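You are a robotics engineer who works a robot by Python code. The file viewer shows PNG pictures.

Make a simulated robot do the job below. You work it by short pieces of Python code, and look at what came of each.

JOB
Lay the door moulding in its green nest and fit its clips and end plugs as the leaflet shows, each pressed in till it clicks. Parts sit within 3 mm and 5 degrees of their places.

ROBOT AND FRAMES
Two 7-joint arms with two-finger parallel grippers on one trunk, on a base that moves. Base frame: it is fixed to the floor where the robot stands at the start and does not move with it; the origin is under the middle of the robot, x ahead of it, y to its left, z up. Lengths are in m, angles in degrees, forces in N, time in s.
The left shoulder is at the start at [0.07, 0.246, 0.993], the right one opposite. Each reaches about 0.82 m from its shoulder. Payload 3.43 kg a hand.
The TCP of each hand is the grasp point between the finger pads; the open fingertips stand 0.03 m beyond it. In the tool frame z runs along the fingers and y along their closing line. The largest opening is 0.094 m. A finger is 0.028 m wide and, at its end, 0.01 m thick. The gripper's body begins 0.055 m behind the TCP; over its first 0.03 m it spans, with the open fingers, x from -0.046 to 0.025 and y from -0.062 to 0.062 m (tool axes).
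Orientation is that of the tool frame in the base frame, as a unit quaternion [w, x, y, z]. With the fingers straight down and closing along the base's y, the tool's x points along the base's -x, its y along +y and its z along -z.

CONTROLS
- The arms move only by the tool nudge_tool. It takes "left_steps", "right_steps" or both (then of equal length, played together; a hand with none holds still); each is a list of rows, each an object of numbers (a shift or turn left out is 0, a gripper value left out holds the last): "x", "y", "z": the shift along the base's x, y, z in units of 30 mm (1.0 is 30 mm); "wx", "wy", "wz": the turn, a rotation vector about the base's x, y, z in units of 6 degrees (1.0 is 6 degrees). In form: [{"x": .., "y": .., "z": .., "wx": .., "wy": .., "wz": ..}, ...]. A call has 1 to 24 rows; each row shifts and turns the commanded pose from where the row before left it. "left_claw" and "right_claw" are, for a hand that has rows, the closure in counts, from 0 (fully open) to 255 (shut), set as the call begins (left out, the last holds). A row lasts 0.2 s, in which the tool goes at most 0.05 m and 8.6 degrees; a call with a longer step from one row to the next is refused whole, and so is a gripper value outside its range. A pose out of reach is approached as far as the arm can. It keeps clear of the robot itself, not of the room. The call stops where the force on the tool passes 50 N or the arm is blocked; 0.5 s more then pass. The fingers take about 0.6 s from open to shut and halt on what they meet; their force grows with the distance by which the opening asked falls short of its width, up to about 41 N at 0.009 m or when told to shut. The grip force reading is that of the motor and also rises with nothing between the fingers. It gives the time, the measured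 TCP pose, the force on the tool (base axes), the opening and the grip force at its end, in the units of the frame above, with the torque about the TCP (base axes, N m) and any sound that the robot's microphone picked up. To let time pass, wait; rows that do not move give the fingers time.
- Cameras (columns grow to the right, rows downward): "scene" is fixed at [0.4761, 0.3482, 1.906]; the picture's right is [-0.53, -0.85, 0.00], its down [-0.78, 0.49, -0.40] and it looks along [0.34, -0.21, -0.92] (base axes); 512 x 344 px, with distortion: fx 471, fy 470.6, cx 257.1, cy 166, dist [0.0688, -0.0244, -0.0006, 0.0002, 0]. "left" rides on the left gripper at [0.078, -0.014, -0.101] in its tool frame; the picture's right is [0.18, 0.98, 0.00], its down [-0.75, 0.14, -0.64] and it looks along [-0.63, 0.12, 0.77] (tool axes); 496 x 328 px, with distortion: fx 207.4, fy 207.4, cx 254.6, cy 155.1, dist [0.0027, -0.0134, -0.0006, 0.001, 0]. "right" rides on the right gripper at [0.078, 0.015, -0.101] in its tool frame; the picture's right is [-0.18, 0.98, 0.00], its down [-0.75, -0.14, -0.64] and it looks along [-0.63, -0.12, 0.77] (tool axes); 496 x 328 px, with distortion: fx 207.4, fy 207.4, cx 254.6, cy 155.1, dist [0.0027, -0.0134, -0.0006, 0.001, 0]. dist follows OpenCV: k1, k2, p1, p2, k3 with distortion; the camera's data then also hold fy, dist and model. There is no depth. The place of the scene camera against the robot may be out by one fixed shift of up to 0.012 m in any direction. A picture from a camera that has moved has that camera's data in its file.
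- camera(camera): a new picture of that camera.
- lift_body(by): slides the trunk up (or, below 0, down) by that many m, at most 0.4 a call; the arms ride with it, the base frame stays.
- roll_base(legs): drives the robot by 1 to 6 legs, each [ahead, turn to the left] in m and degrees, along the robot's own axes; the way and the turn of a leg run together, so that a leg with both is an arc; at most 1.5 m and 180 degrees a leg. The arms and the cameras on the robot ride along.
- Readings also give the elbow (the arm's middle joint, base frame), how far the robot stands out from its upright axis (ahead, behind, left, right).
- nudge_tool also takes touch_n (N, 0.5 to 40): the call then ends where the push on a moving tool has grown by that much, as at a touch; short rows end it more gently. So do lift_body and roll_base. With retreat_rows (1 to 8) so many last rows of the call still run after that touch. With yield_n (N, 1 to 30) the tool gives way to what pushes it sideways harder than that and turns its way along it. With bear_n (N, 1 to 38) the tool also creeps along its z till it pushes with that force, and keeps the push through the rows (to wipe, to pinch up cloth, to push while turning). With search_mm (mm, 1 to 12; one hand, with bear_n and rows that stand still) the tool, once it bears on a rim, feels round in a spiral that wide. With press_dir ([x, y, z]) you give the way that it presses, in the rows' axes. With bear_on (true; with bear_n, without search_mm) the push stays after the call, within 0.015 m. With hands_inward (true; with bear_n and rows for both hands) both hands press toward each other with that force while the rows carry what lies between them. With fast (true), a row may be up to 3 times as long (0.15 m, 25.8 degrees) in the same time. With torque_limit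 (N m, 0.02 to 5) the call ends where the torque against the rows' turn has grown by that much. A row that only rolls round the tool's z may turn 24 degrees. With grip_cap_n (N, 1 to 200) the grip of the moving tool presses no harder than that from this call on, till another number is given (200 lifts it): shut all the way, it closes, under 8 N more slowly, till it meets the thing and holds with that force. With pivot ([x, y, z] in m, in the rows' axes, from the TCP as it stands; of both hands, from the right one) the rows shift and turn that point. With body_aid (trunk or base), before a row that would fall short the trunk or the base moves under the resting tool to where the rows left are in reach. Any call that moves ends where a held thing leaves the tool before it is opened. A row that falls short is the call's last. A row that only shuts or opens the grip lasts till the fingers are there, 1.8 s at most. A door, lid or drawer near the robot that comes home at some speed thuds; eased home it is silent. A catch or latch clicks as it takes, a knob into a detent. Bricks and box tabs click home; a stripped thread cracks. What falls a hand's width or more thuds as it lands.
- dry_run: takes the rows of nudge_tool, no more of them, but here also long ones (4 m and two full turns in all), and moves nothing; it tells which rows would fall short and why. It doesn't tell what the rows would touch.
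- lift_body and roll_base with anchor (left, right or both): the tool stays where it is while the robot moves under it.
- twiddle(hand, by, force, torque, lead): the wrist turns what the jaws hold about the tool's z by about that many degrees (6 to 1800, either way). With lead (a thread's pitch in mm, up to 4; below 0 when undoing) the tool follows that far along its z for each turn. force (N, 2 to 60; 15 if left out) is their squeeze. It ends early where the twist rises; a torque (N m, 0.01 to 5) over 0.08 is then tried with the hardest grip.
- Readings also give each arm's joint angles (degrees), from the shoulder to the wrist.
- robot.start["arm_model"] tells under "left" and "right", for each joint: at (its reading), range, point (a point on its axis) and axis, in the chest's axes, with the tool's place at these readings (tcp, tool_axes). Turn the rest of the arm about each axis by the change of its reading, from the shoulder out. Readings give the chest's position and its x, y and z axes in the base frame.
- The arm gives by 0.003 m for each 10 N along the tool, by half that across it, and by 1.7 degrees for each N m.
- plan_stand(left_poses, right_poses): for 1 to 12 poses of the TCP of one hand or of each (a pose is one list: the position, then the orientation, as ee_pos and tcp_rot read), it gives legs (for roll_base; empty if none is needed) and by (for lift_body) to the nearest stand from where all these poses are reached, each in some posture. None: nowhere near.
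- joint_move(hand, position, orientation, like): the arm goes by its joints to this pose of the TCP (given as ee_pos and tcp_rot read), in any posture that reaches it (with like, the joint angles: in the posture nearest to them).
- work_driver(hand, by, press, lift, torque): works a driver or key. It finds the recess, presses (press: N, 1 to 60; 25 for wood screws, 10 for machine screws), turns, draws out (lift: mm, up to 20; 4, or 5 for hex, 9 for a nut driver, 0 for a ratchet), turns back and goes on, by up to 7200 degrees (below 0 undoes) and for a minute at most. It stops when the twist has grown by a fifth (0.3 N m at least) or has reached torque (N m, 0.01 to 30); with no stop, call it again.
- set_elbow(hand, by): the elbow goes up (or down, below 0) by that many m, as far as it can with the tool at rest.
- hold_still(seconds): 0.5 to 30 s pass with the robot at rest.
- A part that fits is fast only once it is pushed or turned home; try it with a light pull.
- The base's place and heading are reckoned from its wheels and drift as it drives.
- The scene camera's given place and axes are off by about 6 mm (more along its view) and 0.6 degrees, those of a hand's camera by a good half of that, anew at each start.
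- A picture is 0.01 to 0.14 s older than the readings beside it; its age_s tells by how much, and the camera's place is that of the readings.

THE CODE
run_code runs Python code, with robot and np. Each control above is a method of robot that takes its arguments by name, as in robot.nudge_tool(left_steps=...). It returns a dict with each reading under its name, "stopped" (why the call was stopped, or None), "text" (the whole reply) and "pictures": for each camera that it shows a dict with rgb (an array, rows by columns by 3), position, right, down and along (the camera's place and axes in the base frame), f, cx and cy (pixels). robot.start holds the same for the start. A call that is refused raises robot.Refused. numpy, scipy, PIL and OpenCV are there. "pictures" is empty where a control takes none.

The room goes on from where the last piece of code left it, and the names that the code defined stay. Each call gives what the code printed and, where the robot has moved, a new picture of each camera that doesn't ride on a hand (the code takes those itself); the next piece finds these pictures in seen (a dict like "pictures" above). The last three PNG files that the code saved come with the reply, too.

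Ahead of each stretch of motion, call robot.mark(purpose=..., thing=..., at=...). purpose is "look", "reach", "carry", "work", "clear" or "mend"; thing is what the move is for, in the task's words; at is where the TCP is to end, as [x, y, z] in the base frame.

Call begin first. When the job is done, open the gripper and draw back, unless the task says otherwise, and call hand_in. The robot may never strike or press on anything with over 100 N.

Request:
begin()

```text
The code runs in /workdir/runs/start0.
t: 0.0
left_ee_pos: [0.459, 0.3642, 1.1744]
left_tcp_rot: [0.001, 0.0, 1.0, 0.0]
left_wrist_force: [0.7, 0.6, -1.3]
left_moment: [0.03, -0.02, -0.01]
left_width: 0.0941
left_finger_force: 0.0
left_joint angles: [168.8, 1.0, -19.7, 68.0, 47.4, -126.1, 25.5]
left_elbow: [0.1556, 0.2617, 1.2713]
right_ee_pos: [0.3512, -0.0716, 1.1747]
right_tcp_rot: [0.0, 0.0, 1.0, 0.0]
right_wrist_force: [-1.4, 0.0, -0.4]
right_moment: [-0.01, -0.01, 0.01]
right_width: 0.0939
right_finger_force: 0.1
right_joint angles: [155.2, 24.3, 74.0, 85.9, 95.8, 137.4, -169.7]
right_elbow: [0.1916, -0.3391, 1.239]
trunk travel left (down, up): [-0.573, 0.267]
robot x, y, heading: [0.0006, -0.0009, -0.1]
stands out: [0.515, 0.272, 0.427, 0.413]
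chest position: [0.0003, -0.0015, 0.9928]
chest axes: [[1.0, 0.0, -0.0001], [0.0, 1.0, -0.0001], [0.0001, 0.0001, 1.0]]
at 0 s; pictures: scene
```

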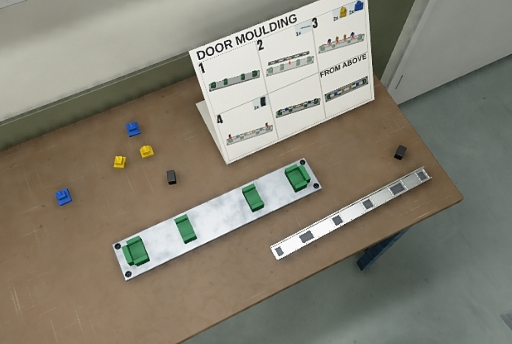

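```python
import cv2, os
from PIL import Image
print(robot.start.keys())
print(robot.start['text'])
print(robot.start['arm_model'])
def save(p,name,scale=2,crop=None):
    im=p['rgb'] if isinstance(p,dict) else p
    if crop is not None:
        x0,y0,x1,y1=crop; im=im[y0:y1,x0:x1]
    im=cv2.resize(np.ascontiguousarray(im),None,fx=scale,fy=scale,interpolation=cv2.INTER_CUBIC)
    Image.fromarray(im).save(name)
P={}
for c in ['scene','left','right']:
    r=robot.camera(camera=c)
    P[c]=r['pictures'][c]
    print({k:v for k,v in P[c].items() if k!='rgb'})
save(P['scene'],'s.png',3)
save(P['left'],'l.png',2)
save(P['right'],'r.png',2)
```

```text
dict_keys(['stopped', 'text', 't', 'left_ee_pos', 'left_tcp_rot', 'left_wrist_force', 'left_moment', 'left_width', 'left_finger_force', 'left_joint angles', 'left_elbow', 'right_ee_pos', 'right_tcp_rot', 'right_wrist_force', 'right_moment', 'right_width', 'right_finger_force', 'right_joint angles', 'right_elbow', 'trunk travel left (down, up)', 'robot x, y, heading', 'stands out', 'chest position', 'chest axes', 'pictures', 'arm_model'])
t: 0.0
left_ee_pos: [0.459, 0.3642, 1.1744]
left_tcp_rot: [0.001, 0.0, 1.0, 0.0]
left_wrist_force: [0.7, 0.6, -1.3]
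left_moment: [0.03, -0.02, -0.01]
left_width: 0.0941
left_finger_force: 0.0
left_joint angles: [168.8, 1.0, -19.7, 68.0, 47.4, -126.1, 25.5]
left_elbow: [0.1556, 0.2617, 1.2713]
right_ee_pos: [0.3512, -0.0716, 1.1747]
right_tcp_rot: [0.0, 0.0, 1.0, 0.0]
right_wrist_force: [-1.4, 0.0, -0.4]
right_moment: [-0.01, -0.01, 0.01]
right_width: 0.0939
right_finger_force: 0.1
right_joint angles: [155.2, 24.3, 74.0, 85.9, 95.8, 137.4, -169.7]
right_elbow: [0.1916, -0.3391, 1.239]
trunk travel left (down, up): [-0.573, 0.267]
robot x, y, heading: [0.0006, -0.0009, -0.1]
stands out: [0.515, 0.272, 0.427, 0.413]
chest position: [0.0003, -0.0015, 0.9928]
chest axes: [[1.0, 0.0, -0.0001], [0.0, 1.0, -0.0001], [0.0001, 0.0001, 1.0]]
{'left': {'at': [168.75, 1.05, -19.69, 67.96, 47.38, -126.1, 25.54], 'range': [[-66.0, 170.0], [-23.0, 147.0], [-147.0, 147.0], [2.0, 144.0], [-164.0, 164.0], [-164.0, 164.0], [-172.0, 172.0]], 'point': [[0.0699, 0.177, 0.0001], [0.0699, 0.2462, 0.0001], [0.0868, 0.2478, 0.0853], [0.1537, 0.2615, 0.2784], [0.2481, 0.2924, 0.328], [0.4592, 0.365, 0.3717], [0.4592, 0.365, 0.3167]], 'axis': [[0.0, -1.0, -0.0001], [-0.9808, 0.0, 0.195], [-0.1949, -0.0183, -0.9806], [-0.3339, 0.9414, 0.0488], [-0.928, -0.3192, -0.1922], [-0.3737, -0.7814, 0.4997], [-0.0004, -0.0003, 1.0]], 'slides': [False, False, False, False, False, False, False], 'tcp': [0.4593, 0.3651, 0.1817], 'tool_axes': [[-1.0, 0.0002, -0.0004], [0.0002, 1.0, 0.0003], [0.0004, 0.0003, -1.0]]}, 'right': {'at': [155.19, 24.31, 73.99, 85.9, 95.84, 137.38, -169.68], 'range': [[-66.0, 170.0], [-23.0, 147.0], [-147.0, 147.0], [2.0, 144.0], [-164.0, 164.0], [-164.0, 164.0], [-172.0, 172.0]], 'point': [[0.0699, -0.1771, 0.0001], [0.0699, -0.2463, 0.0001], [0.1031, -0.2821, 0.0719], [0.1929, -0.3395, 0.2468], [0.2507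, -0.2632, 0.3031], [0.3514, -0.0712, 0.3718], [0.3514, -0.0712, 0.3168]], 'axis': [[0.0, -1.0, -0.0001], [0.9078, 0.0, -0.4195], [0.3823, -0.4116, 0.8273], [-0.825, 0.2513, 0.5063], [0.4426, 0.8443, 0.302], [-0.1542, 0.8521, -0.5001], [0.0006, 0.0002, -1.0]], 'slides': [False, False, False, False, False, False, False], 'tcp': [0.3515, -0.0711, 0.1818], 'tool_axes': [[-1.0, 0.0007, -0.0006], [0.0007, 1.0, 0.0002], [0.0006, 0.0002, -1.0]]}}
{'position': array([0.4761, 0.3482, 1.906 ]), 'right': array([-0.5305, -0.8477,  0.    ]), 'down': array([-0.7762,  0.4857, -0.4021]), 'along': array([ 0.3409, -0.2133, -0.9156]), 'f': 471.0, 'cx': 257.1, 'cy': 166.0, 'fy': 470.6, 'dist': array([ 0.0688, -0.0244, -0.0006,  0.0002,  0.    ]), 'model': 'radial', 'age_s': 0.051}
{'position': array([0.3814, 0.351 , 1.2754]), 'right': array([-1.844e-01,  9.828e-01,  6.000e-04]), 'down': array([0.7536, 0.1411, 0.6421]), 'along': array([ 0.631 ,  0.1188, -0.7666]), 'f': 207.4, 'cx': 254.6, 'cy': 155.1, 'fy': 207.4, 'dist': array([ 0.0027, -0.0134, -0.0006,  0.001 ,  0.    ]), 'model': 'radial', 'age_s': 0.024}
{'position': array([ 0.2734, -0.0566,  1.2758]), 'right': array([ 0.1843,  0.9829, -0.    ]), 'down': array([ 0.7545, -0.1414,  0.6409]), 'along': array([ 0.6299, -0.1181, -0.7677]), 'f': 207.4, 'cx': 254.6, 'cy': 155.1, 'fy': 207.4, 'dist': array([ 0.0027, -0.0134, -0.0006,  0.001 ,  0.    ]), 'model': 'radial', 'age_s': 0.031}
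at 0 s; pictures: s.png, l.png, r.png
```

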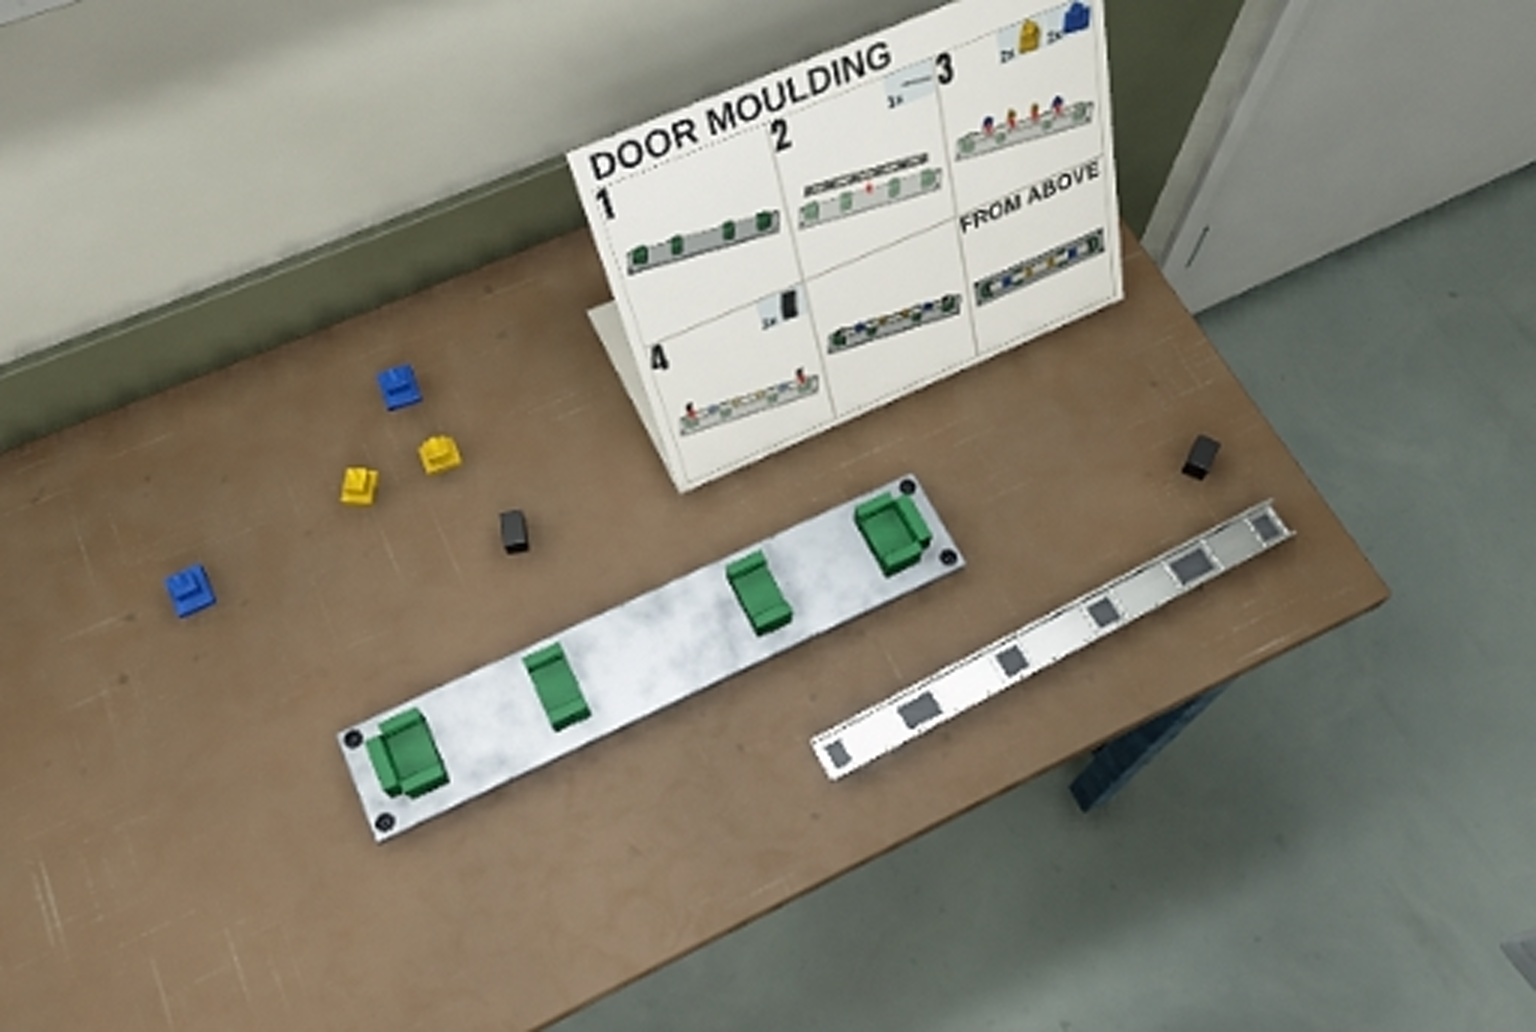

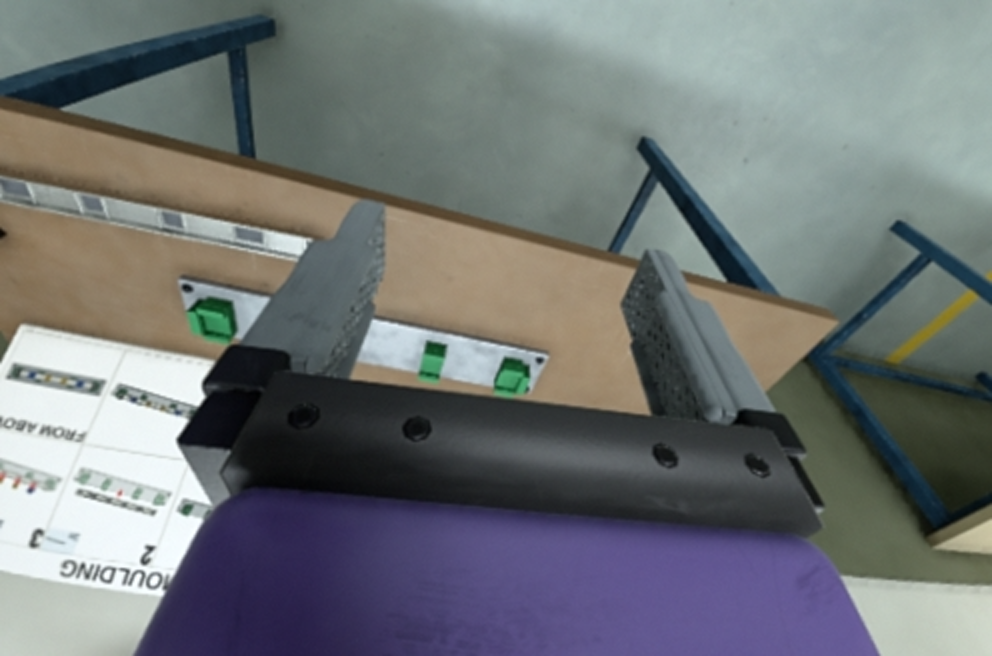

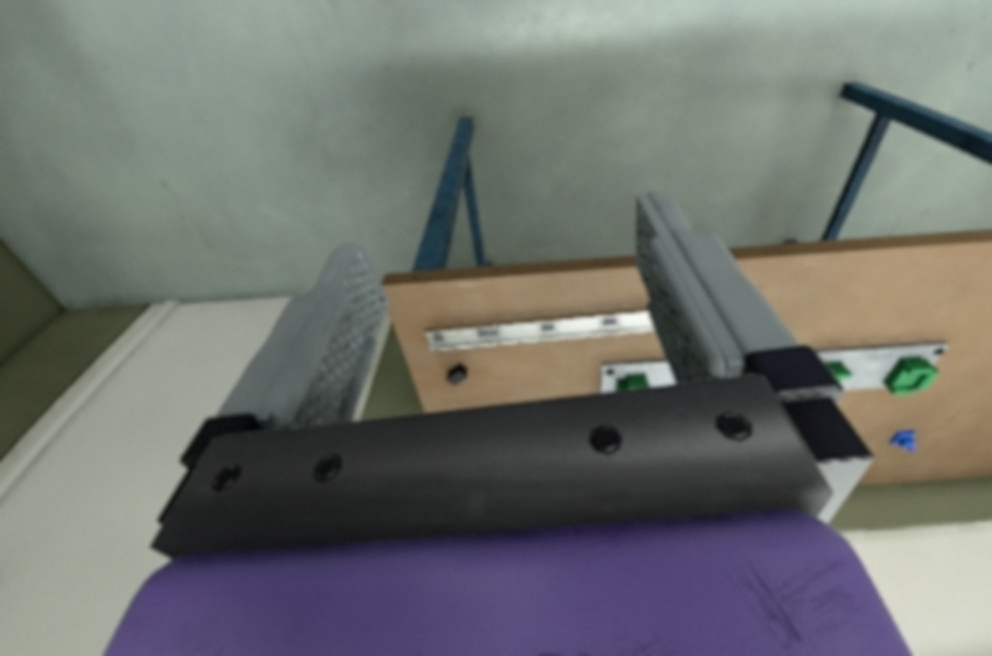

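```python
def avg(c,n=8):
    ims=[]
    for i in range(n):
        p=robot.camera(camera=c)['pictures'][c]
        ims.append(p['rgb'].astype(float))
    q=dict(p); q['rgb']=np.clip(np.mean(ims,0)+.5,0,255).astype(np.uint8)
    return q
S0=avg('scene',12); L0=avg('left'); R0=avg('right')
save(S0,'a.png',7,(185,0,385,170))
save(S0,'b.png',9,(40,110,200,220))
save(S0,'c.png',6,(255,135,445,270))
```

```text
at 0 s; pictures: a.png, b.png, c.png
```

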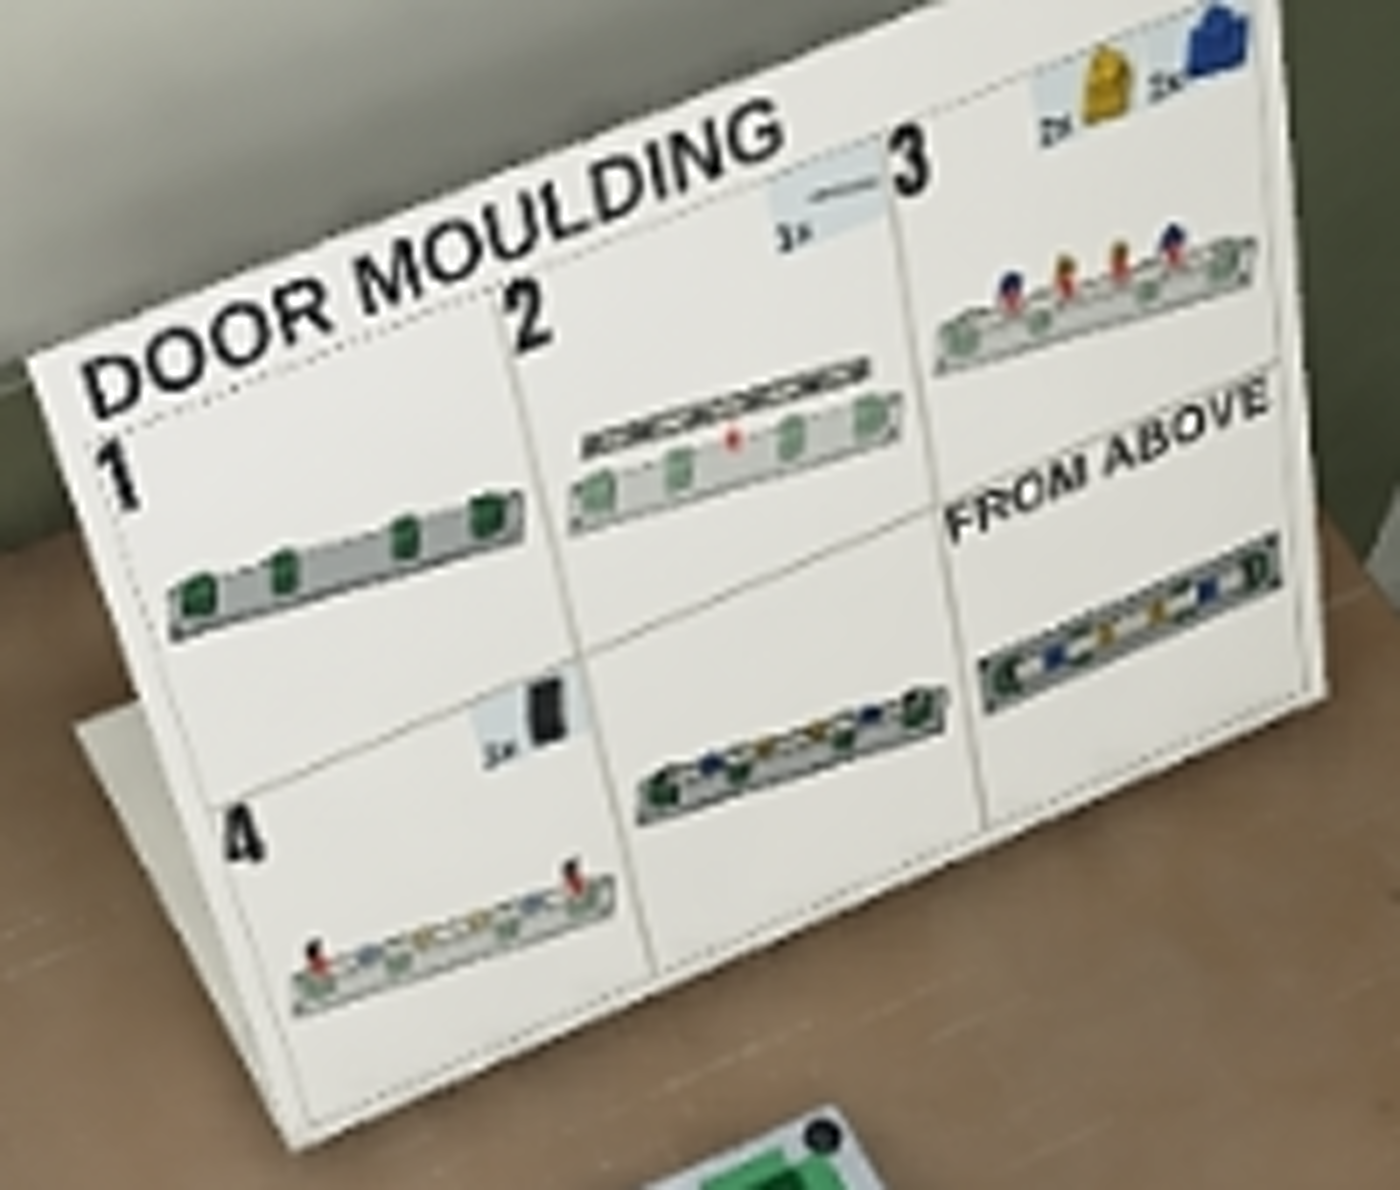

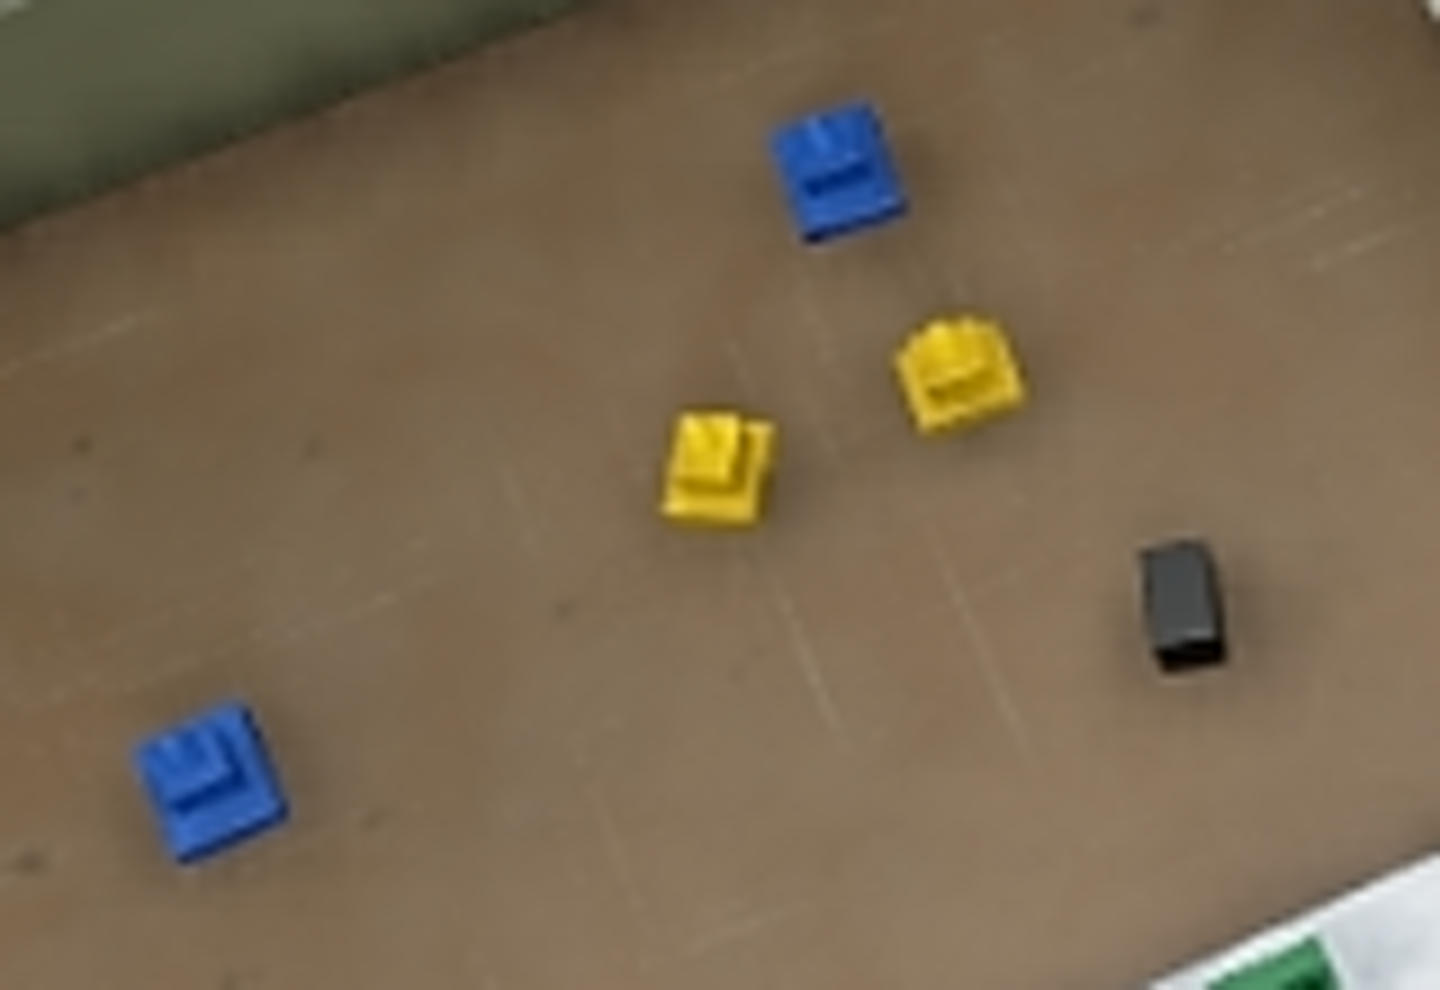

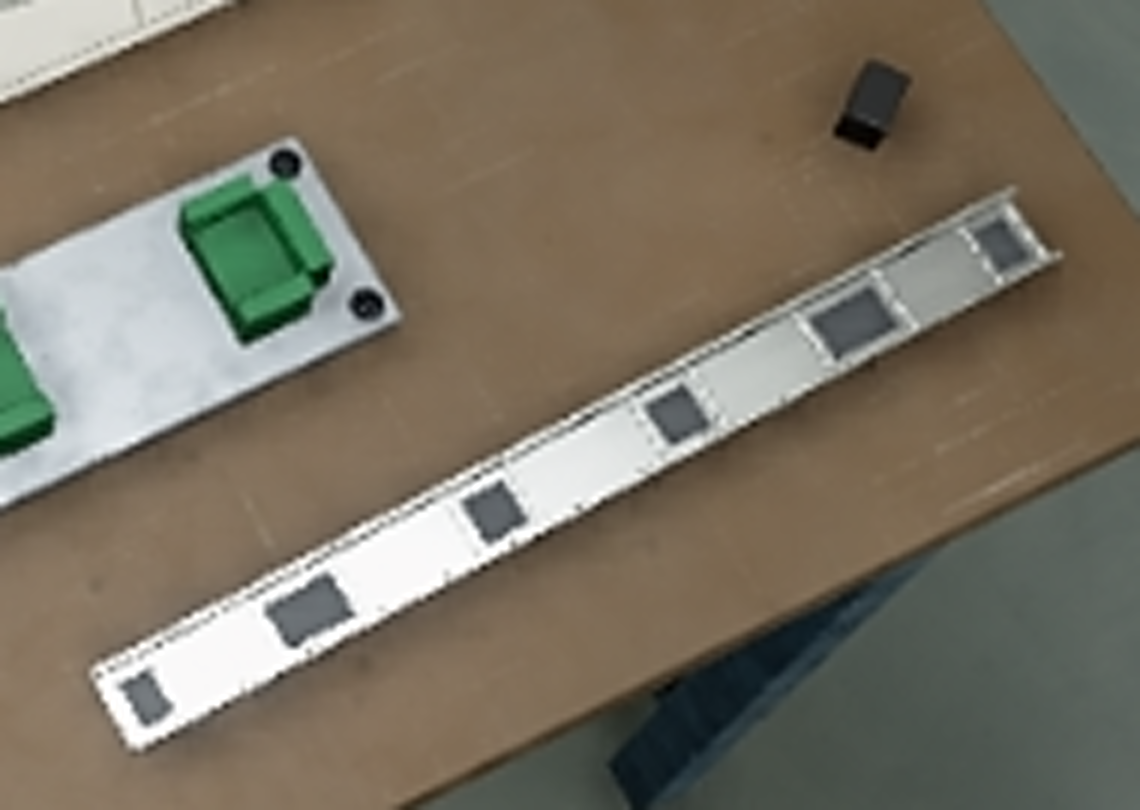

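```python
from scipy.spatial.transform import Rotation as Rot
from scipy.optimize import least_squares
def Kd(p): return np.array([[p['f'],0,p['cx']],[0,p.get('fy',p['f']),p['cy']],[0,0,1.]]), np.array(p['dist'],float)
def Rc(p):
    M=np.array([p['right'],p['down'],p['along']],float).T
    u,s,vt=np.linalg.svd(M); return u@vt
def ray(p,uv):
    K,d=Kd(p)
    n=cv2.undistortPoints(np.array(uv,float).reshape(-1,1,2),K,d).reshape(-1,2)
    v=np.c_[n,np.ones(len(n))]@Rc(p).T
    return v/np.linalg.norm(v,axis=1)[:,None]
def onz(p,uv,z):
    v=ray(p,uv); o=np.array(p['position'])
    out=o+v*((z-o[2])/v[:,2])[:,None]
    return out[0] if len(out)==1 else out
def proj(p,X):
    K,d=Kd(p); X=np.array(X,float).reshape(-1,3)
    c=(X-p['position'])@Rc(p)
    uv,_=cv2.projectPoints(c,np.zeros(3),np.zeros(3),K,d)
    return uv.reshape(-1,2)
def tri(obs):
    A=np.zeros((3,3));b=np.zeros(3)
    for p,uv in obs:
        v=ray(p,uv)[0];M=np.eye(3)-np.outer(v,v);A+=M;b+=M@p['position']
    X=np.linalg.solve(A,b)
    return X,[np.round(proj(p,X)[0]-uv,1) for p,uv in obs]
def darkc(p,uv,r=4):
    g=p['rgb'].astype(float).mean(2);u,v=int(round(uv[0])),int(round(uv[1]))
    w=g[v-r:v+r+1,u-r:u+r+1];th=w.min()+0.35*(w.max()-w.min());m=np.clip(th-w,0,None)
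    yy,xx=np.mgrid[v-r:v+r+1,u-r:u+r+1];return np.array([(m*xx).sum(),(m*yy).sum()])/m.sum()
np.set_printoptions(precision=4,suppress=True,linewidth=160)
sc=[darkc(S0,u) for u in [(117.5,246),(128.5,274),(302.5,162),(316,185.5)]]
lc=[darkc(L0,u,3) for u in [(94,144),(270,180)]]
rc=[darkc(R0,u,3) for u in [(305,186),(469.5,175.5)]]
print(sc,lc,rc)
print(tri([(S0,sc[3]),(L0,lc[0]),(R0,rc[0])]))
print(tri([(S0,sc[1]),(L0,lc[1]),(R0,rc[1])]))
print(tri([(L0,lc[0]),(R0,rc[0])]))
print(tri([(L0,lc[1]),(R0,rc[1])]))
save(L0['rgb'][::-1,::-1],'a.png',5,(200,20,496,260))
save(R0['rgb'][::-1,::-1],'b.png',5,(0,80,320,220))
```

```text
[array([117.1095, 245.7297]), array([127.6871, 273.6891]), array([302.1427, 161.7742]), array([315.8716, 185.3584])] [array([ 93.0816, 143.5589]), array([269.285 , 179.6842])] [array([304.7486, 185.5695]), array([469.2243, 175.4386])]
(array([0.7545, 0.0095, 0.8612]), [array([-0.3, -2.8]), array([-1.3, -1.8]), array([ 1.8, -0.8])])
(array([0.802 , 0.4759, 0.8608]), [array([ 1.2, -3.2]), array([ 0.9, -0.9]), array([ 1.7, -0.5])])
(array([0.7663, 0.0052, 0.8536]), [array([ 0.1, -0.2]), array([-0. ,  0.1])])
(array([0.807 , 0.4748, 0.8587]), [array([ 0.1, -0.3]), array([-0. ,  0.3])])
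at 0 s; pictures: a.png, b.png
```

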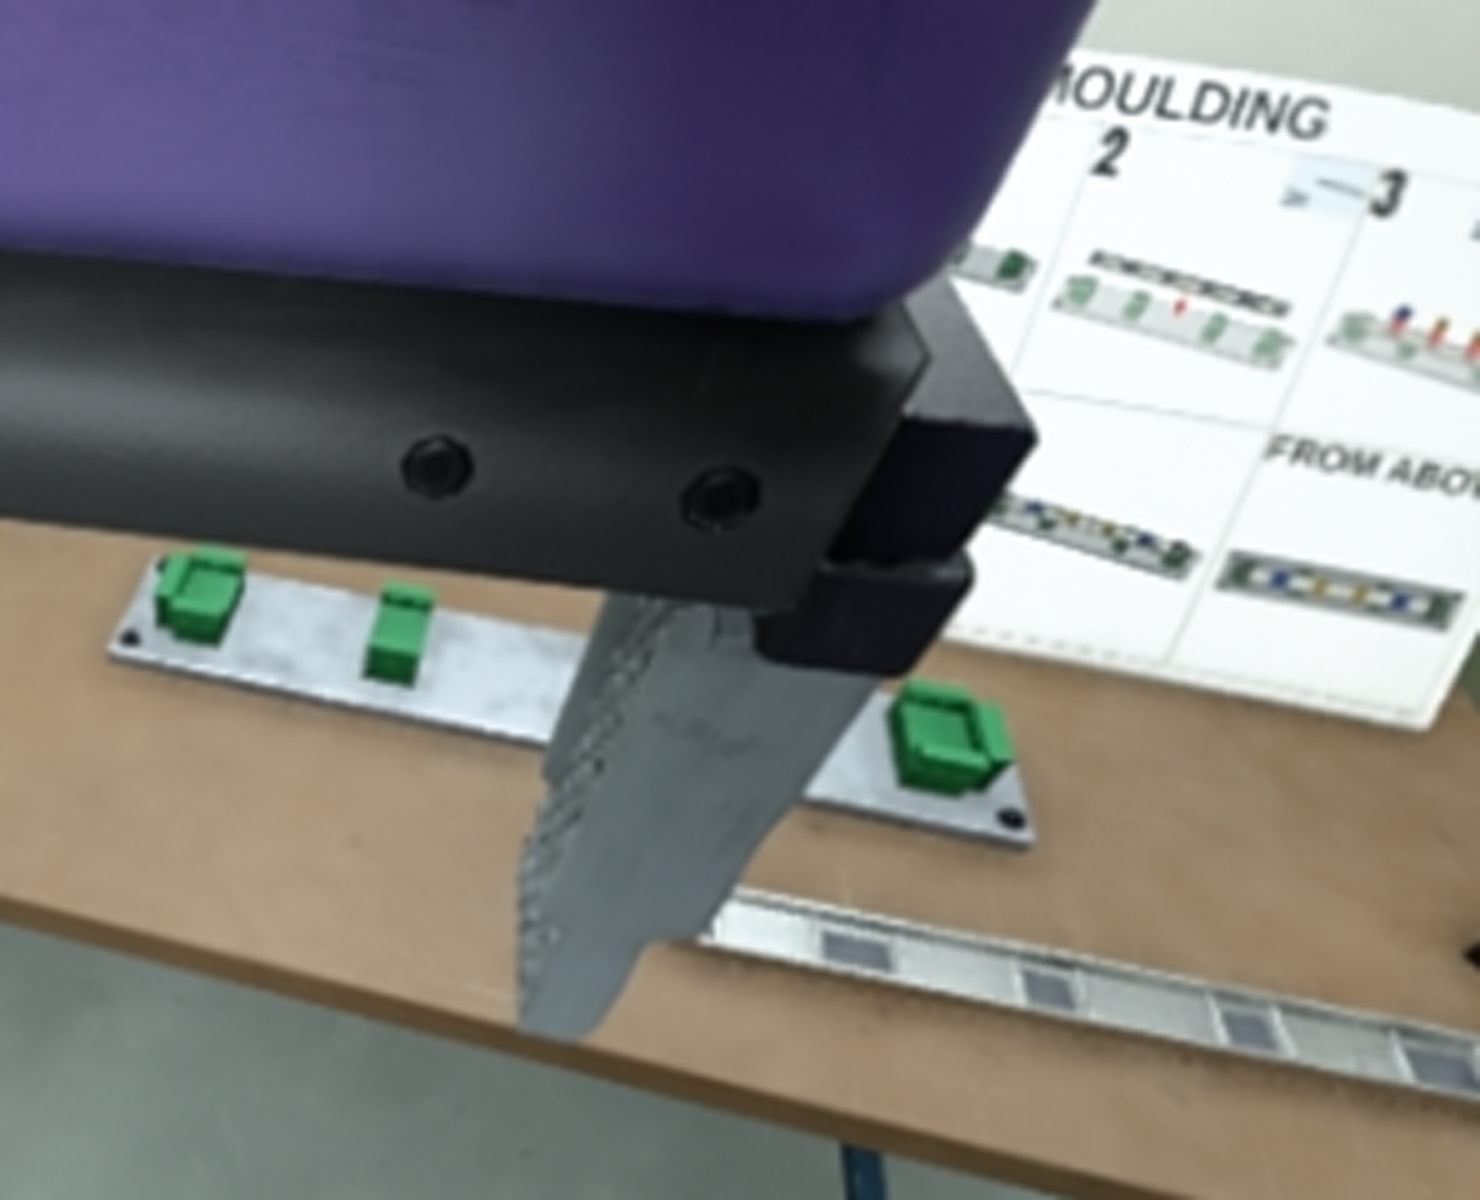

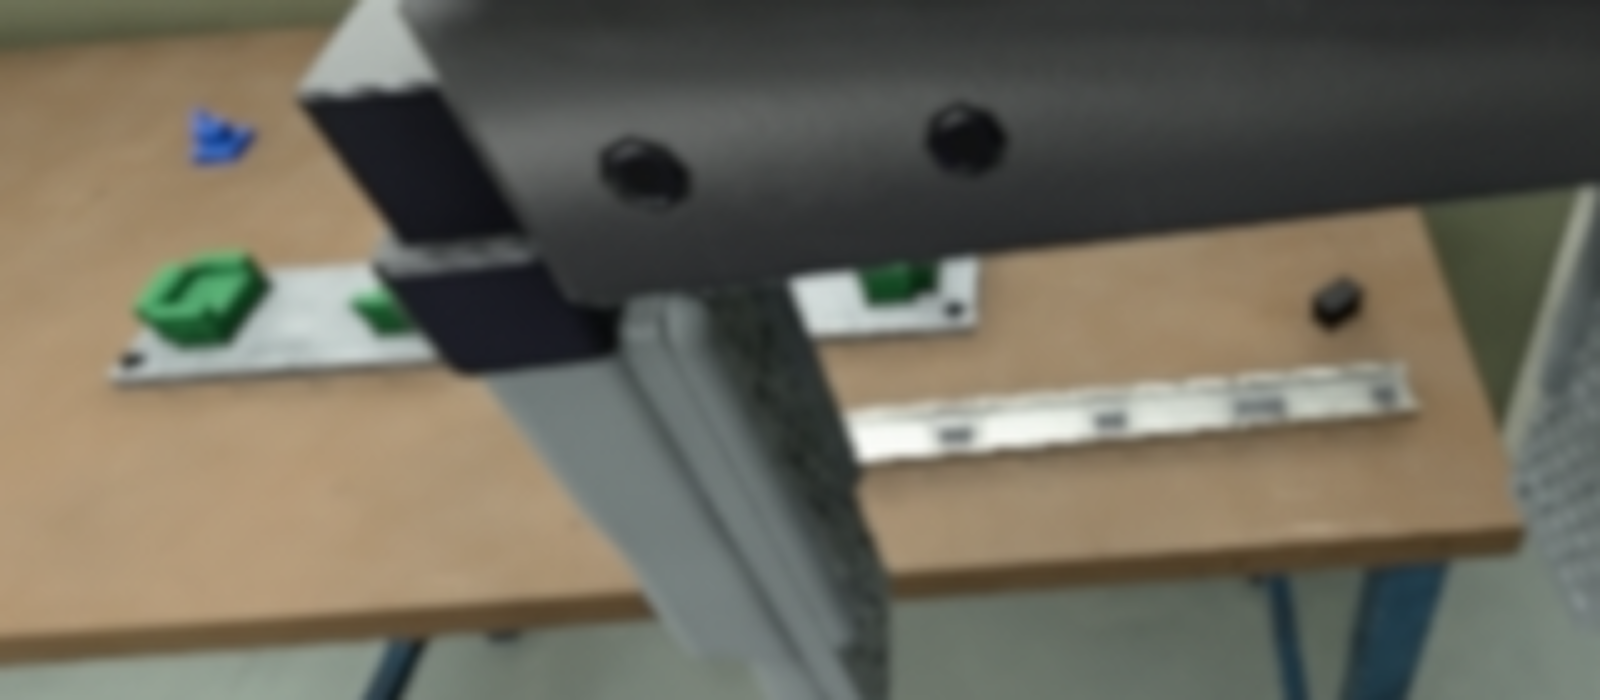

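```python
def ortho(p,z,x0,x1,y0,y1,res=0.001,grid=0.05,interp=cv2.INTER_CUBIC):
    xs=np.arange(x1,x0,-res);ys=np.arange(y1,y0,-res)
    X,Y=np.meshgrid(xs,ys,indexing='ij')
    Pn=np.c_[X.ravel(),Y.ravel(),np.full(X.size,z)]
    c=(Pn-p['position'])@Rc(p); K,d=Kd(p)
    x=c[:,0]/c[:,2];y=c[:,1]/c[:,2];r2=x*x+y*y;k=1+d[0]*r2+d[1]*r2*r2
    u=K[0,0]*(x*k+2*d[2]*x*y+d[3]*(r2+2*x*x))+K[0,2];v=K[1,1]*(y*k+d[2]*(r2+2*y*y)+2*d[3]*x*y)+K[1,2]
    bad=(c[:,2]<=0)|(r2>3);u[bad]=-10
    im=cv2.remap(p['rgb'],u.reshape(X.shape).astype(np.float32),v.reshape(X.shape).astype(np.float32),interp)
    if grid:
        ov=im.copy()
        for g in np.arange(np.ceil(x0/grid)*grid,x1,grid):
            i=int(round((x1-g)/res));cv2.line(ov,(0,i),(im.shape[1],i),(255,0,0),1)
        for g in np.arange(np.ceil(y0/grid)*grid,y1,grid):
            j=int(round((y1-g)/res));cv2.line(ov,(j,0),(j,im.shape[0]),(255,0,0),1)
        im=cv2.addWeighted(im,.7,ov,.3,0)
        for g in np.arange(np.ceil(x0/grid)*grid,x1,grid):
            i=int(round((x1-g)/res));cv2.putText(im,'%.3f'%g,(0,i-2),0,.4,(255,255,0),1)
        for g in np.arange(np.ceil(y0/grid)*grid,y1,grid):
            j=int(round((y1-g)/res));cv2.putText(im,'%.3f'%g,(j+1,12),0,.4,(255,255,0),1)
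    return im
for u in sc: print(onz(S0,u,0.858))
items={'blueA':(64,198),'blueB':(133,129),'yelA':(120,163),'yelB':(146.5,152),'plugA':(171,177),'plugB':(400,152),'m0':(279,251),'m1':(422,175.5)}
for k,u in items.items(): print(k,onz(S0,u,0.858))
print('table',onz(S0,[(463,198),(178,343),(0,152),(187,78)],0.85))
print('leaflet',onz(S0,[(227,163.5),(374,99),(196,103)],0.85))
Image.fromarray(ortho(S0,0.857,0.5,1.2,-0.3,0.8,0.00075)).save('a.png')
```

```text
[0.8671 0.4746 0.858 ]
[0.7979 0.4816 0.858 ]
[0.8175 0.005  0.858 ]
[0.7492 0.012  0.858 ]
blueA [1.0362 0.5298 0.858 ]
blueB [1.1169 0.3138 0.858 ]
yelA [1.0492 0.3816 0.858 ]
yelB [1.042  0.3142 0.858 ]
plugA [0.9514 0.2946 0.858 ]
plugB [ 0.7125 -0.2121  0.858 ]
m0 [0.6632 0.1731 0.858 ]
m1 [ 0.6361 -0.2167  0.858 ]
table [[ 0.5429 -0.2642  0.85  ]
 [ 0.6149  0.4558  0.85  ]
 [ 1.2331  0.6138  0.85  ]
 [ 1.1846  0.1245  0.85  ]]
leaflet [[ 0.9141  0.1612  0.85  ]
 [ 0.8694 -0.2559  0.85  ]
 [ 1.1048  0.1418  0.85  ]]
at 0 s; pictures: a.png
```

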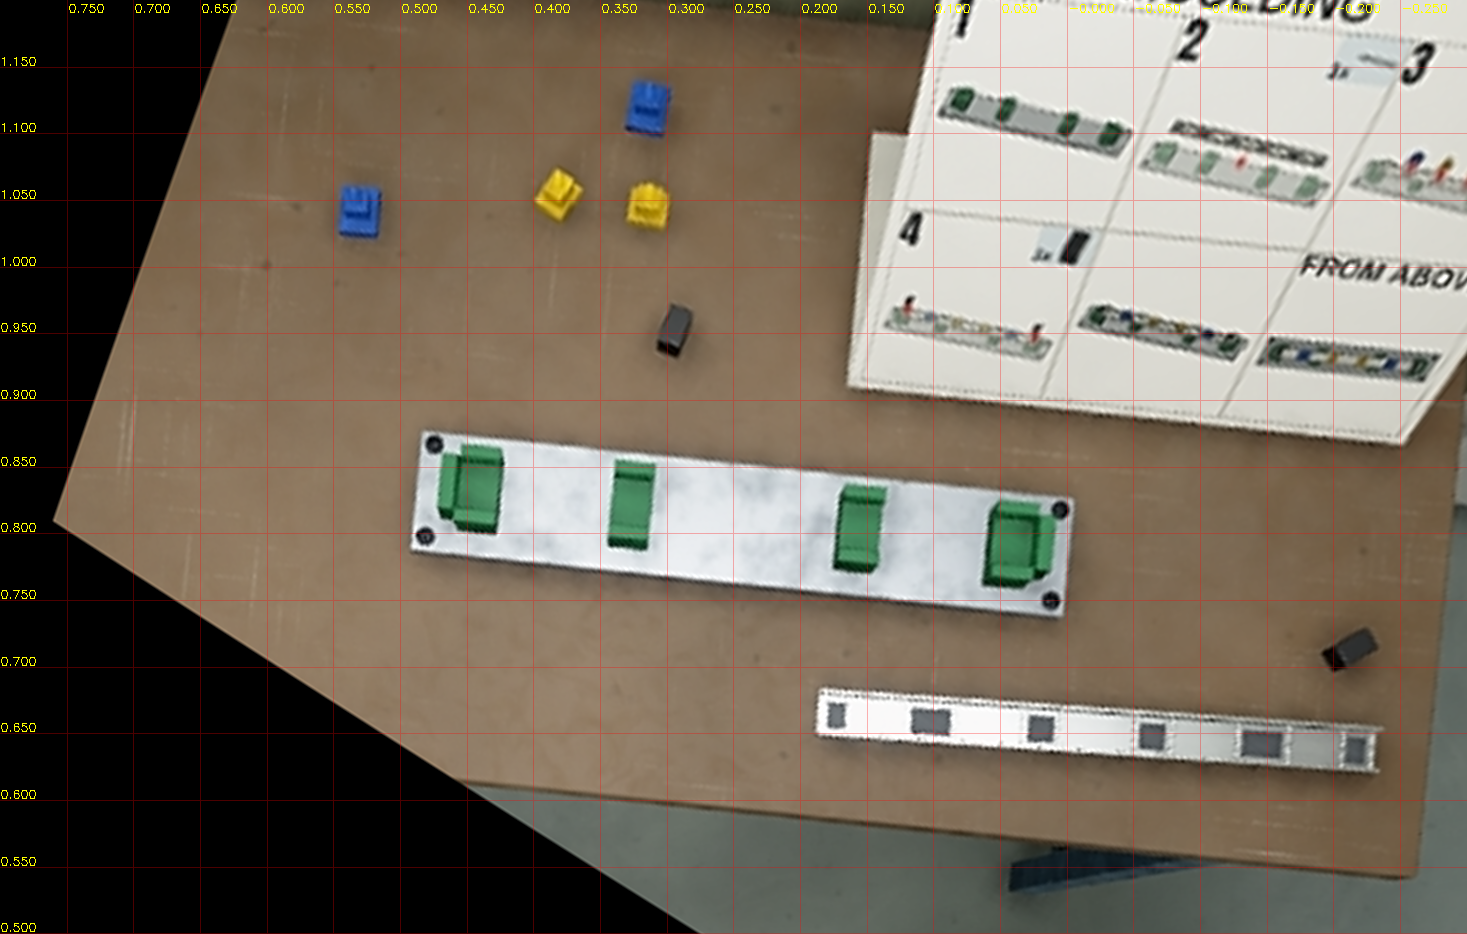

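```python
RD=Rot.from_quat([0,1,0,0])
def ori(yaw=0,tilt=0):
    # yaw about base z ; tilt>0: fingers lean forward (away from camera side)
    return Rot.from_euler('z',yaw,degrees=True)*Rot.from_euler('y',-tilt,degrees=True)*RD
def q(R):
    x,y,z,w=R.as_quat();return [float(w),float(x),float(y),float(z)]
def fq(v): return Rot.from_quat([v[1],v[2],v[3],v[0]])
def pose(p,yaw=0,tilt=0): return [float(a) for a in p]+q(ori(yaw,tilt))
print(ori(0,20).as_matrix())
z=0.885
Rp=[pose((0.655,-0.025,z),86),pose((0.815,0.24,z+.03),84),pose((0.715,-0.21,z),-60),pose((0.79,0.05,z+.03),-6)]
Lp=[pose((1.04,0.53,z),0),pose((1.12,0.314,z),0),pose((0.95,0.29,z),0),pose((0.83,0.44,z+.03),-6),pose((0.80,0.12,z+.03),-96)]
for kw in [dict(right_poses=Rp),dict(left_poses=Lp),dict(left_poses=Lp,right_poses=Rp),dict(left_poses=[pose((0.655,-0.025,z),-94),pose((0.815,0.24,z+.03),-96)]),dict(left_poses=[pose((1.12,0.314,z),0)]),dict(left_poses=[pose((1.12,0.314,z),0,25)])]:
    try: print(robot.plan_stand(**kw)['text'])
    except Exception as e: print(e)
print(onz(L0,[(132,14),(323,72),(449,113)],0))
print(onz(R0,[(232,60),(424,45)],0))
print(onz(S0,[(362,268)],0))
```

```text
[[-0.9397  0.      0.342 ]
 [ 0.      1.      0.    ]
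 [-0.342   0.     -0.9397]]
legs: [[0.0, 45.0], [0.4243, 0.0], [0.0, -45.0]]
by: 0.0
legs: [[0.0, 8.1], [0.5303, 0.0], [0.0, -8.1]]
by: 0.1
legs: [[0.0, 38.7], [0.4802, 0.0], [0.0, -68.7]]
by: 0.1
legs: [[0.3, 0.0]]
by: 0.0
legs: [[0.0, 14.0], [0.6185, 0.0], [0.0, -14.0]]
by: 0.1
legs: [[0.0, 8.1], [0.5303, 0.0], [0.0, -8.1]]
by: 0.1
[[ 0.6191 -0.2449  0.    ]
 [ 0.7163  0.832   0.    ]
 [ 0.8129  1.7968  0.    ]]
[[ 0.5908 -0.2496  0.    ]
 [ 0.7081  0.823   0.    ]]
[ 0.583  -0.2152  0.    ]
at 0 s; pictures: scene
```

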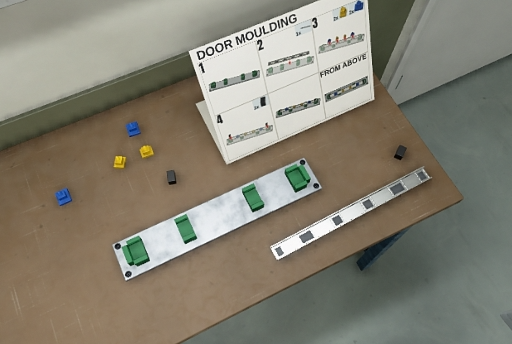

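```python
AM=robot.start['arm_model']
def fk(h,qd):
    m=AM[h];R=np.eye(3);t=np.zeros(3);pts=[]
    for i in range(7):
        a=np.array(m['axis'][i]);a=a/np.linalg.norm(a);p=np.array(m['point'][i])
        pts.append(R@p+t)
        Ri=Rot.from_rotvec(a*np.radians(qd[i]-m['at'][i])).as_matrix()
        t=R@(p-Ri@p)+t;R=R@Ri
    return R@np.array(m['tcp'])+t, R@np.array(m['tool_axes']).T, pts
def ik(h,p,R,q0):
    rg=np.array(AM[h]['range']);q0=np.clip(np.array(q0,float),rg[:,0]+.1,rg[:,1]-.1)
    def f(x):
        a,b,_=fk(h,x)
        return np.r_[(a-p)*1000,Rot.from_matrix(b@R.T).as_rotvec()*300,(x-q0)*0.003]
    s=least_squares(f,q0,bounds=(rg[:,0],rg[:,1]),max_nfev=60)
    return s.x,np.linalg.norm(s.fun[:6])
def tochest(st,p,R):
    Rz=Rot.from_euler('z',st[2],degrees=True).as_matrix()
    return Rz.T@(np.array(p)-[st[0],st[1],st[3]]),Rz.T@R
tl=[('blueA',(1.04,0.53,z),0),('blueA',(1.04,0.53,z),-90),('blueB',(1.125,0.31,z),0),('blueB',(1.125,0.31,z),-90),('plugA',(0.955,0.29,z),-15),('endL',(0.835,0.435,z+.03),-6),('blL',(0.83,0.365,z+.03),-96),('blR',(0.80,0.115,z+.03),-96),('blR',(0.80,0.115,z+.03),-6),('endR',(0.795,0.045,z+.03),-6)]
tr=[('mould',(0.66,-0.025,z),-94),('nest',(0.815,0.24,z+.03),-96),('plugB',(0.72,-0.21,z),-55),('endR',(0.795,0.045,z+.03),-6)]
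for st in [(0.36,0.25,-30,1.05),(0.36,0.25,-30,0.993)]:
    print(st)
    for h,T in (('left',tl),('right',tr)):
        for n,p,y in T:
            a,b=tochest(st,p,ori(y).as_matrix());x,e=ik(h,a,b,AM[h]['at'])
            print(h,n,y,np.round(x),round(e,1),np.round(fk(h,x)[2][3],2))
```

```text
(0.36, 0.25, -30, 1.05)
left blueA 0 [142.  22. -37.  83.  27. -65.  -0.] 0.0 [0.25 0.37 0.19]
left blueA -90 [158.  46. -18.  83. -17. -72. -60.] 0.0 [0.17 0.46 0.17]
left blueB 0 [118.   9. -23.  48.  41. -84.  29.] 0.0 [0.33 0.31 0.11]
left blueB -90 [120.  17.  -7.  48.  21. -83. -54.] 0.0 [0.32 0.34 0.11]
left plugA -15 [147.  -5. -17. 103.  33. -56.   5.] 0.0 [0.25 0.23 0.23]
left endL -6 [170.  -8. -35. 135.  32. -50. -10.] 0.0 [0.14 0.22 0.28]
left blL -96 [170. -15. -23. 135.  40. -52. -92.] 0.0 [0.15 0.18 0.27]
left blR -96 [159.  -7.  19. 110.  14. -56. -30.] 0.0 [0.2  0.2  0.26]
left blR -6 [163. -23.  11. 110.  40. -59.  43.] 0.0 [0.17 0.13 0.25]
left endR -6 [155. -22.  17.  96.  32. -63.  57.] 0.0 [0.21 0.13 0.23]
right mould -94 [114.  38.  71. 120.  77.  93. -66.] 0.0 [ 0.3  -0.4   0.09]
right nest -96 [106. -23.  83.  59.  77. 104. -66.] 0.0 [ 0.32 -0.11  0.07]
right plugB -55 [ 119.   41.   55.   93.   85.   90. -139.] 0.0 [ 0.28 -0.42  0.1 ]
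right endR -6 [ 117.    7.   68.   85.   92.   91. -162.] 0.0 [ 0.33 -0.26  0.12]
(0.36, 0.25, -30, 0.993)
left blueA 0 [148.  21. -38.  81.  26. -73.   5.] 0.0 [0.23 0.37 0.21]
left blueA -90 [163.  45. -18.  81. -13. -81. -57.] 0.0 [0.15 0.46 0.18]
left blueB 0 [121.   9. -25.  45.  45. -93.  33.] 0.0 [0.33 0.3  0.13]
left blueB -90 [123.  15. -12.  45.  29. -92. -52.] 0.0 [0.32 0.33 0.13]
left plugA -15 [153.  -8. -20. 102.  37. -66.   8.] 0.0 [0.23 0.22 0.24]
left endL -6 [170. -21. -41. 132.  45. -67. -13.] 0.0 [0.14 0.16 0.27]
left blL -96 [ 170.   89.   32.  131.  -25. -133.   27.] 0.0 [0.1  0.54 0.02]
left blR -96 [165.  -6.  19. 107.  19. -67. -28.] 0.0 [0.17 0.2  0.27]
left blR -6 [170. -23.  10. 107.  43. -71.  46.] 0.0 [0.15 0.13 0.26]
left endR -6 [161. -23.  16.  94.  38. -74.  59.] 0.0 [0.18 0.13 0.24]
right mould -94 [123.  38.  71. 118.  84.  97. -71.] 0.0 [ 0.28 -0.4   0.13]
right nest -96 [109. -23.  90.  56.  71. 114. -72.] 1.7 [ 0.31 -0.11  0.08]
right plugB -55 [ 123.   41.   58.   91.   84.   99. -144.] 0.0 [ 0.27 -0.42  0.12]
right endR -6 [ 122.    7.   70.   82.   94.   98. -168.] 0.0 [ 0.32 -0.25  0.15]
at 0 s; pictures: none, as the robot has not moved
```

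```python
def legsim(legs,s=(0,0,0)):
    x,y,h=s
    for a,t in legs:
        d=a*np.sinc(np.radians(t)/2/np.pi);x+=d*np.cos(np.radians(h+t/2));y+=d*np.sin(np.radians(h+t/2));h+=t
    return x,y,h
print(legsim([[0.08,48],[0.27,0],[0.12,-78]]))
robot.mark(purpose='reach',thing='door moulding',at=[0.63,0.02,1.27])
r=robot.lift_body(by=0.1)
r=robot.roll_base(legs=[[0.08,48],[0.27,0]])
print(r['text'])
L1=avg('left',4);R1=avg('right',4)
save(L1['rgb'][::-1,::-1],'l.png',2);save(R1['rgb'][::-1,::-1],'r.png',2)
```

```text
(np.float64(0.3612102930437526), np.float64(0.24960055782002466), -30)
t: 6.7
left_ee_pos: [0.2755, 0.8178, 1.2761]
left_tcp_rot: [0.0, -0.413, 0.911, 0.001]
left_wrist_force: [-0.7, 0.2, 0.5]
left_moment: [-0.01, -0.01, -0.01]
left_width: 0.0941
left_finger_force: 0.1
left_joint angles: [168.7, 1.2, -19.5, 68.0, 47.2, -126.0, 25.6]
left_elbow: [0.1518, 0.5192, 1.3714]
right_ee_pos: [0.5318, 0.4493, 1.2764]
right_tcp_rot: [0.001, -0.412, 0.911, 0.0]
right_wrist_force: [0.0, -0.2, 0.6]
right_moment: [0.0, 0.0, 0.03]
right_width: 0.0939
right_finger_force: 0.1
right_joint angles: [155.2, 24.4, 74.0, 86.1, 95.9, 137.2, -169.5]
right_elbow: [0.6298, 0.1534, 1.3401]
trunk travel left (down, up): [-0.674, 0.166]
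robot x, y, heading: [0.2484, 0.2339, 48.7]
stands out: [0.514, 0.272, 0.427, 0.414]
chest position: [0.2462, 0.231, 1.0926]
chest axes: [[0.659, 0.7522, 0.0008], [-0.7522, 0.659, 0.0], [-0.0005, -0.0006, 1.0]]
at 7 s; pictures: scene, l.png, r.png
```

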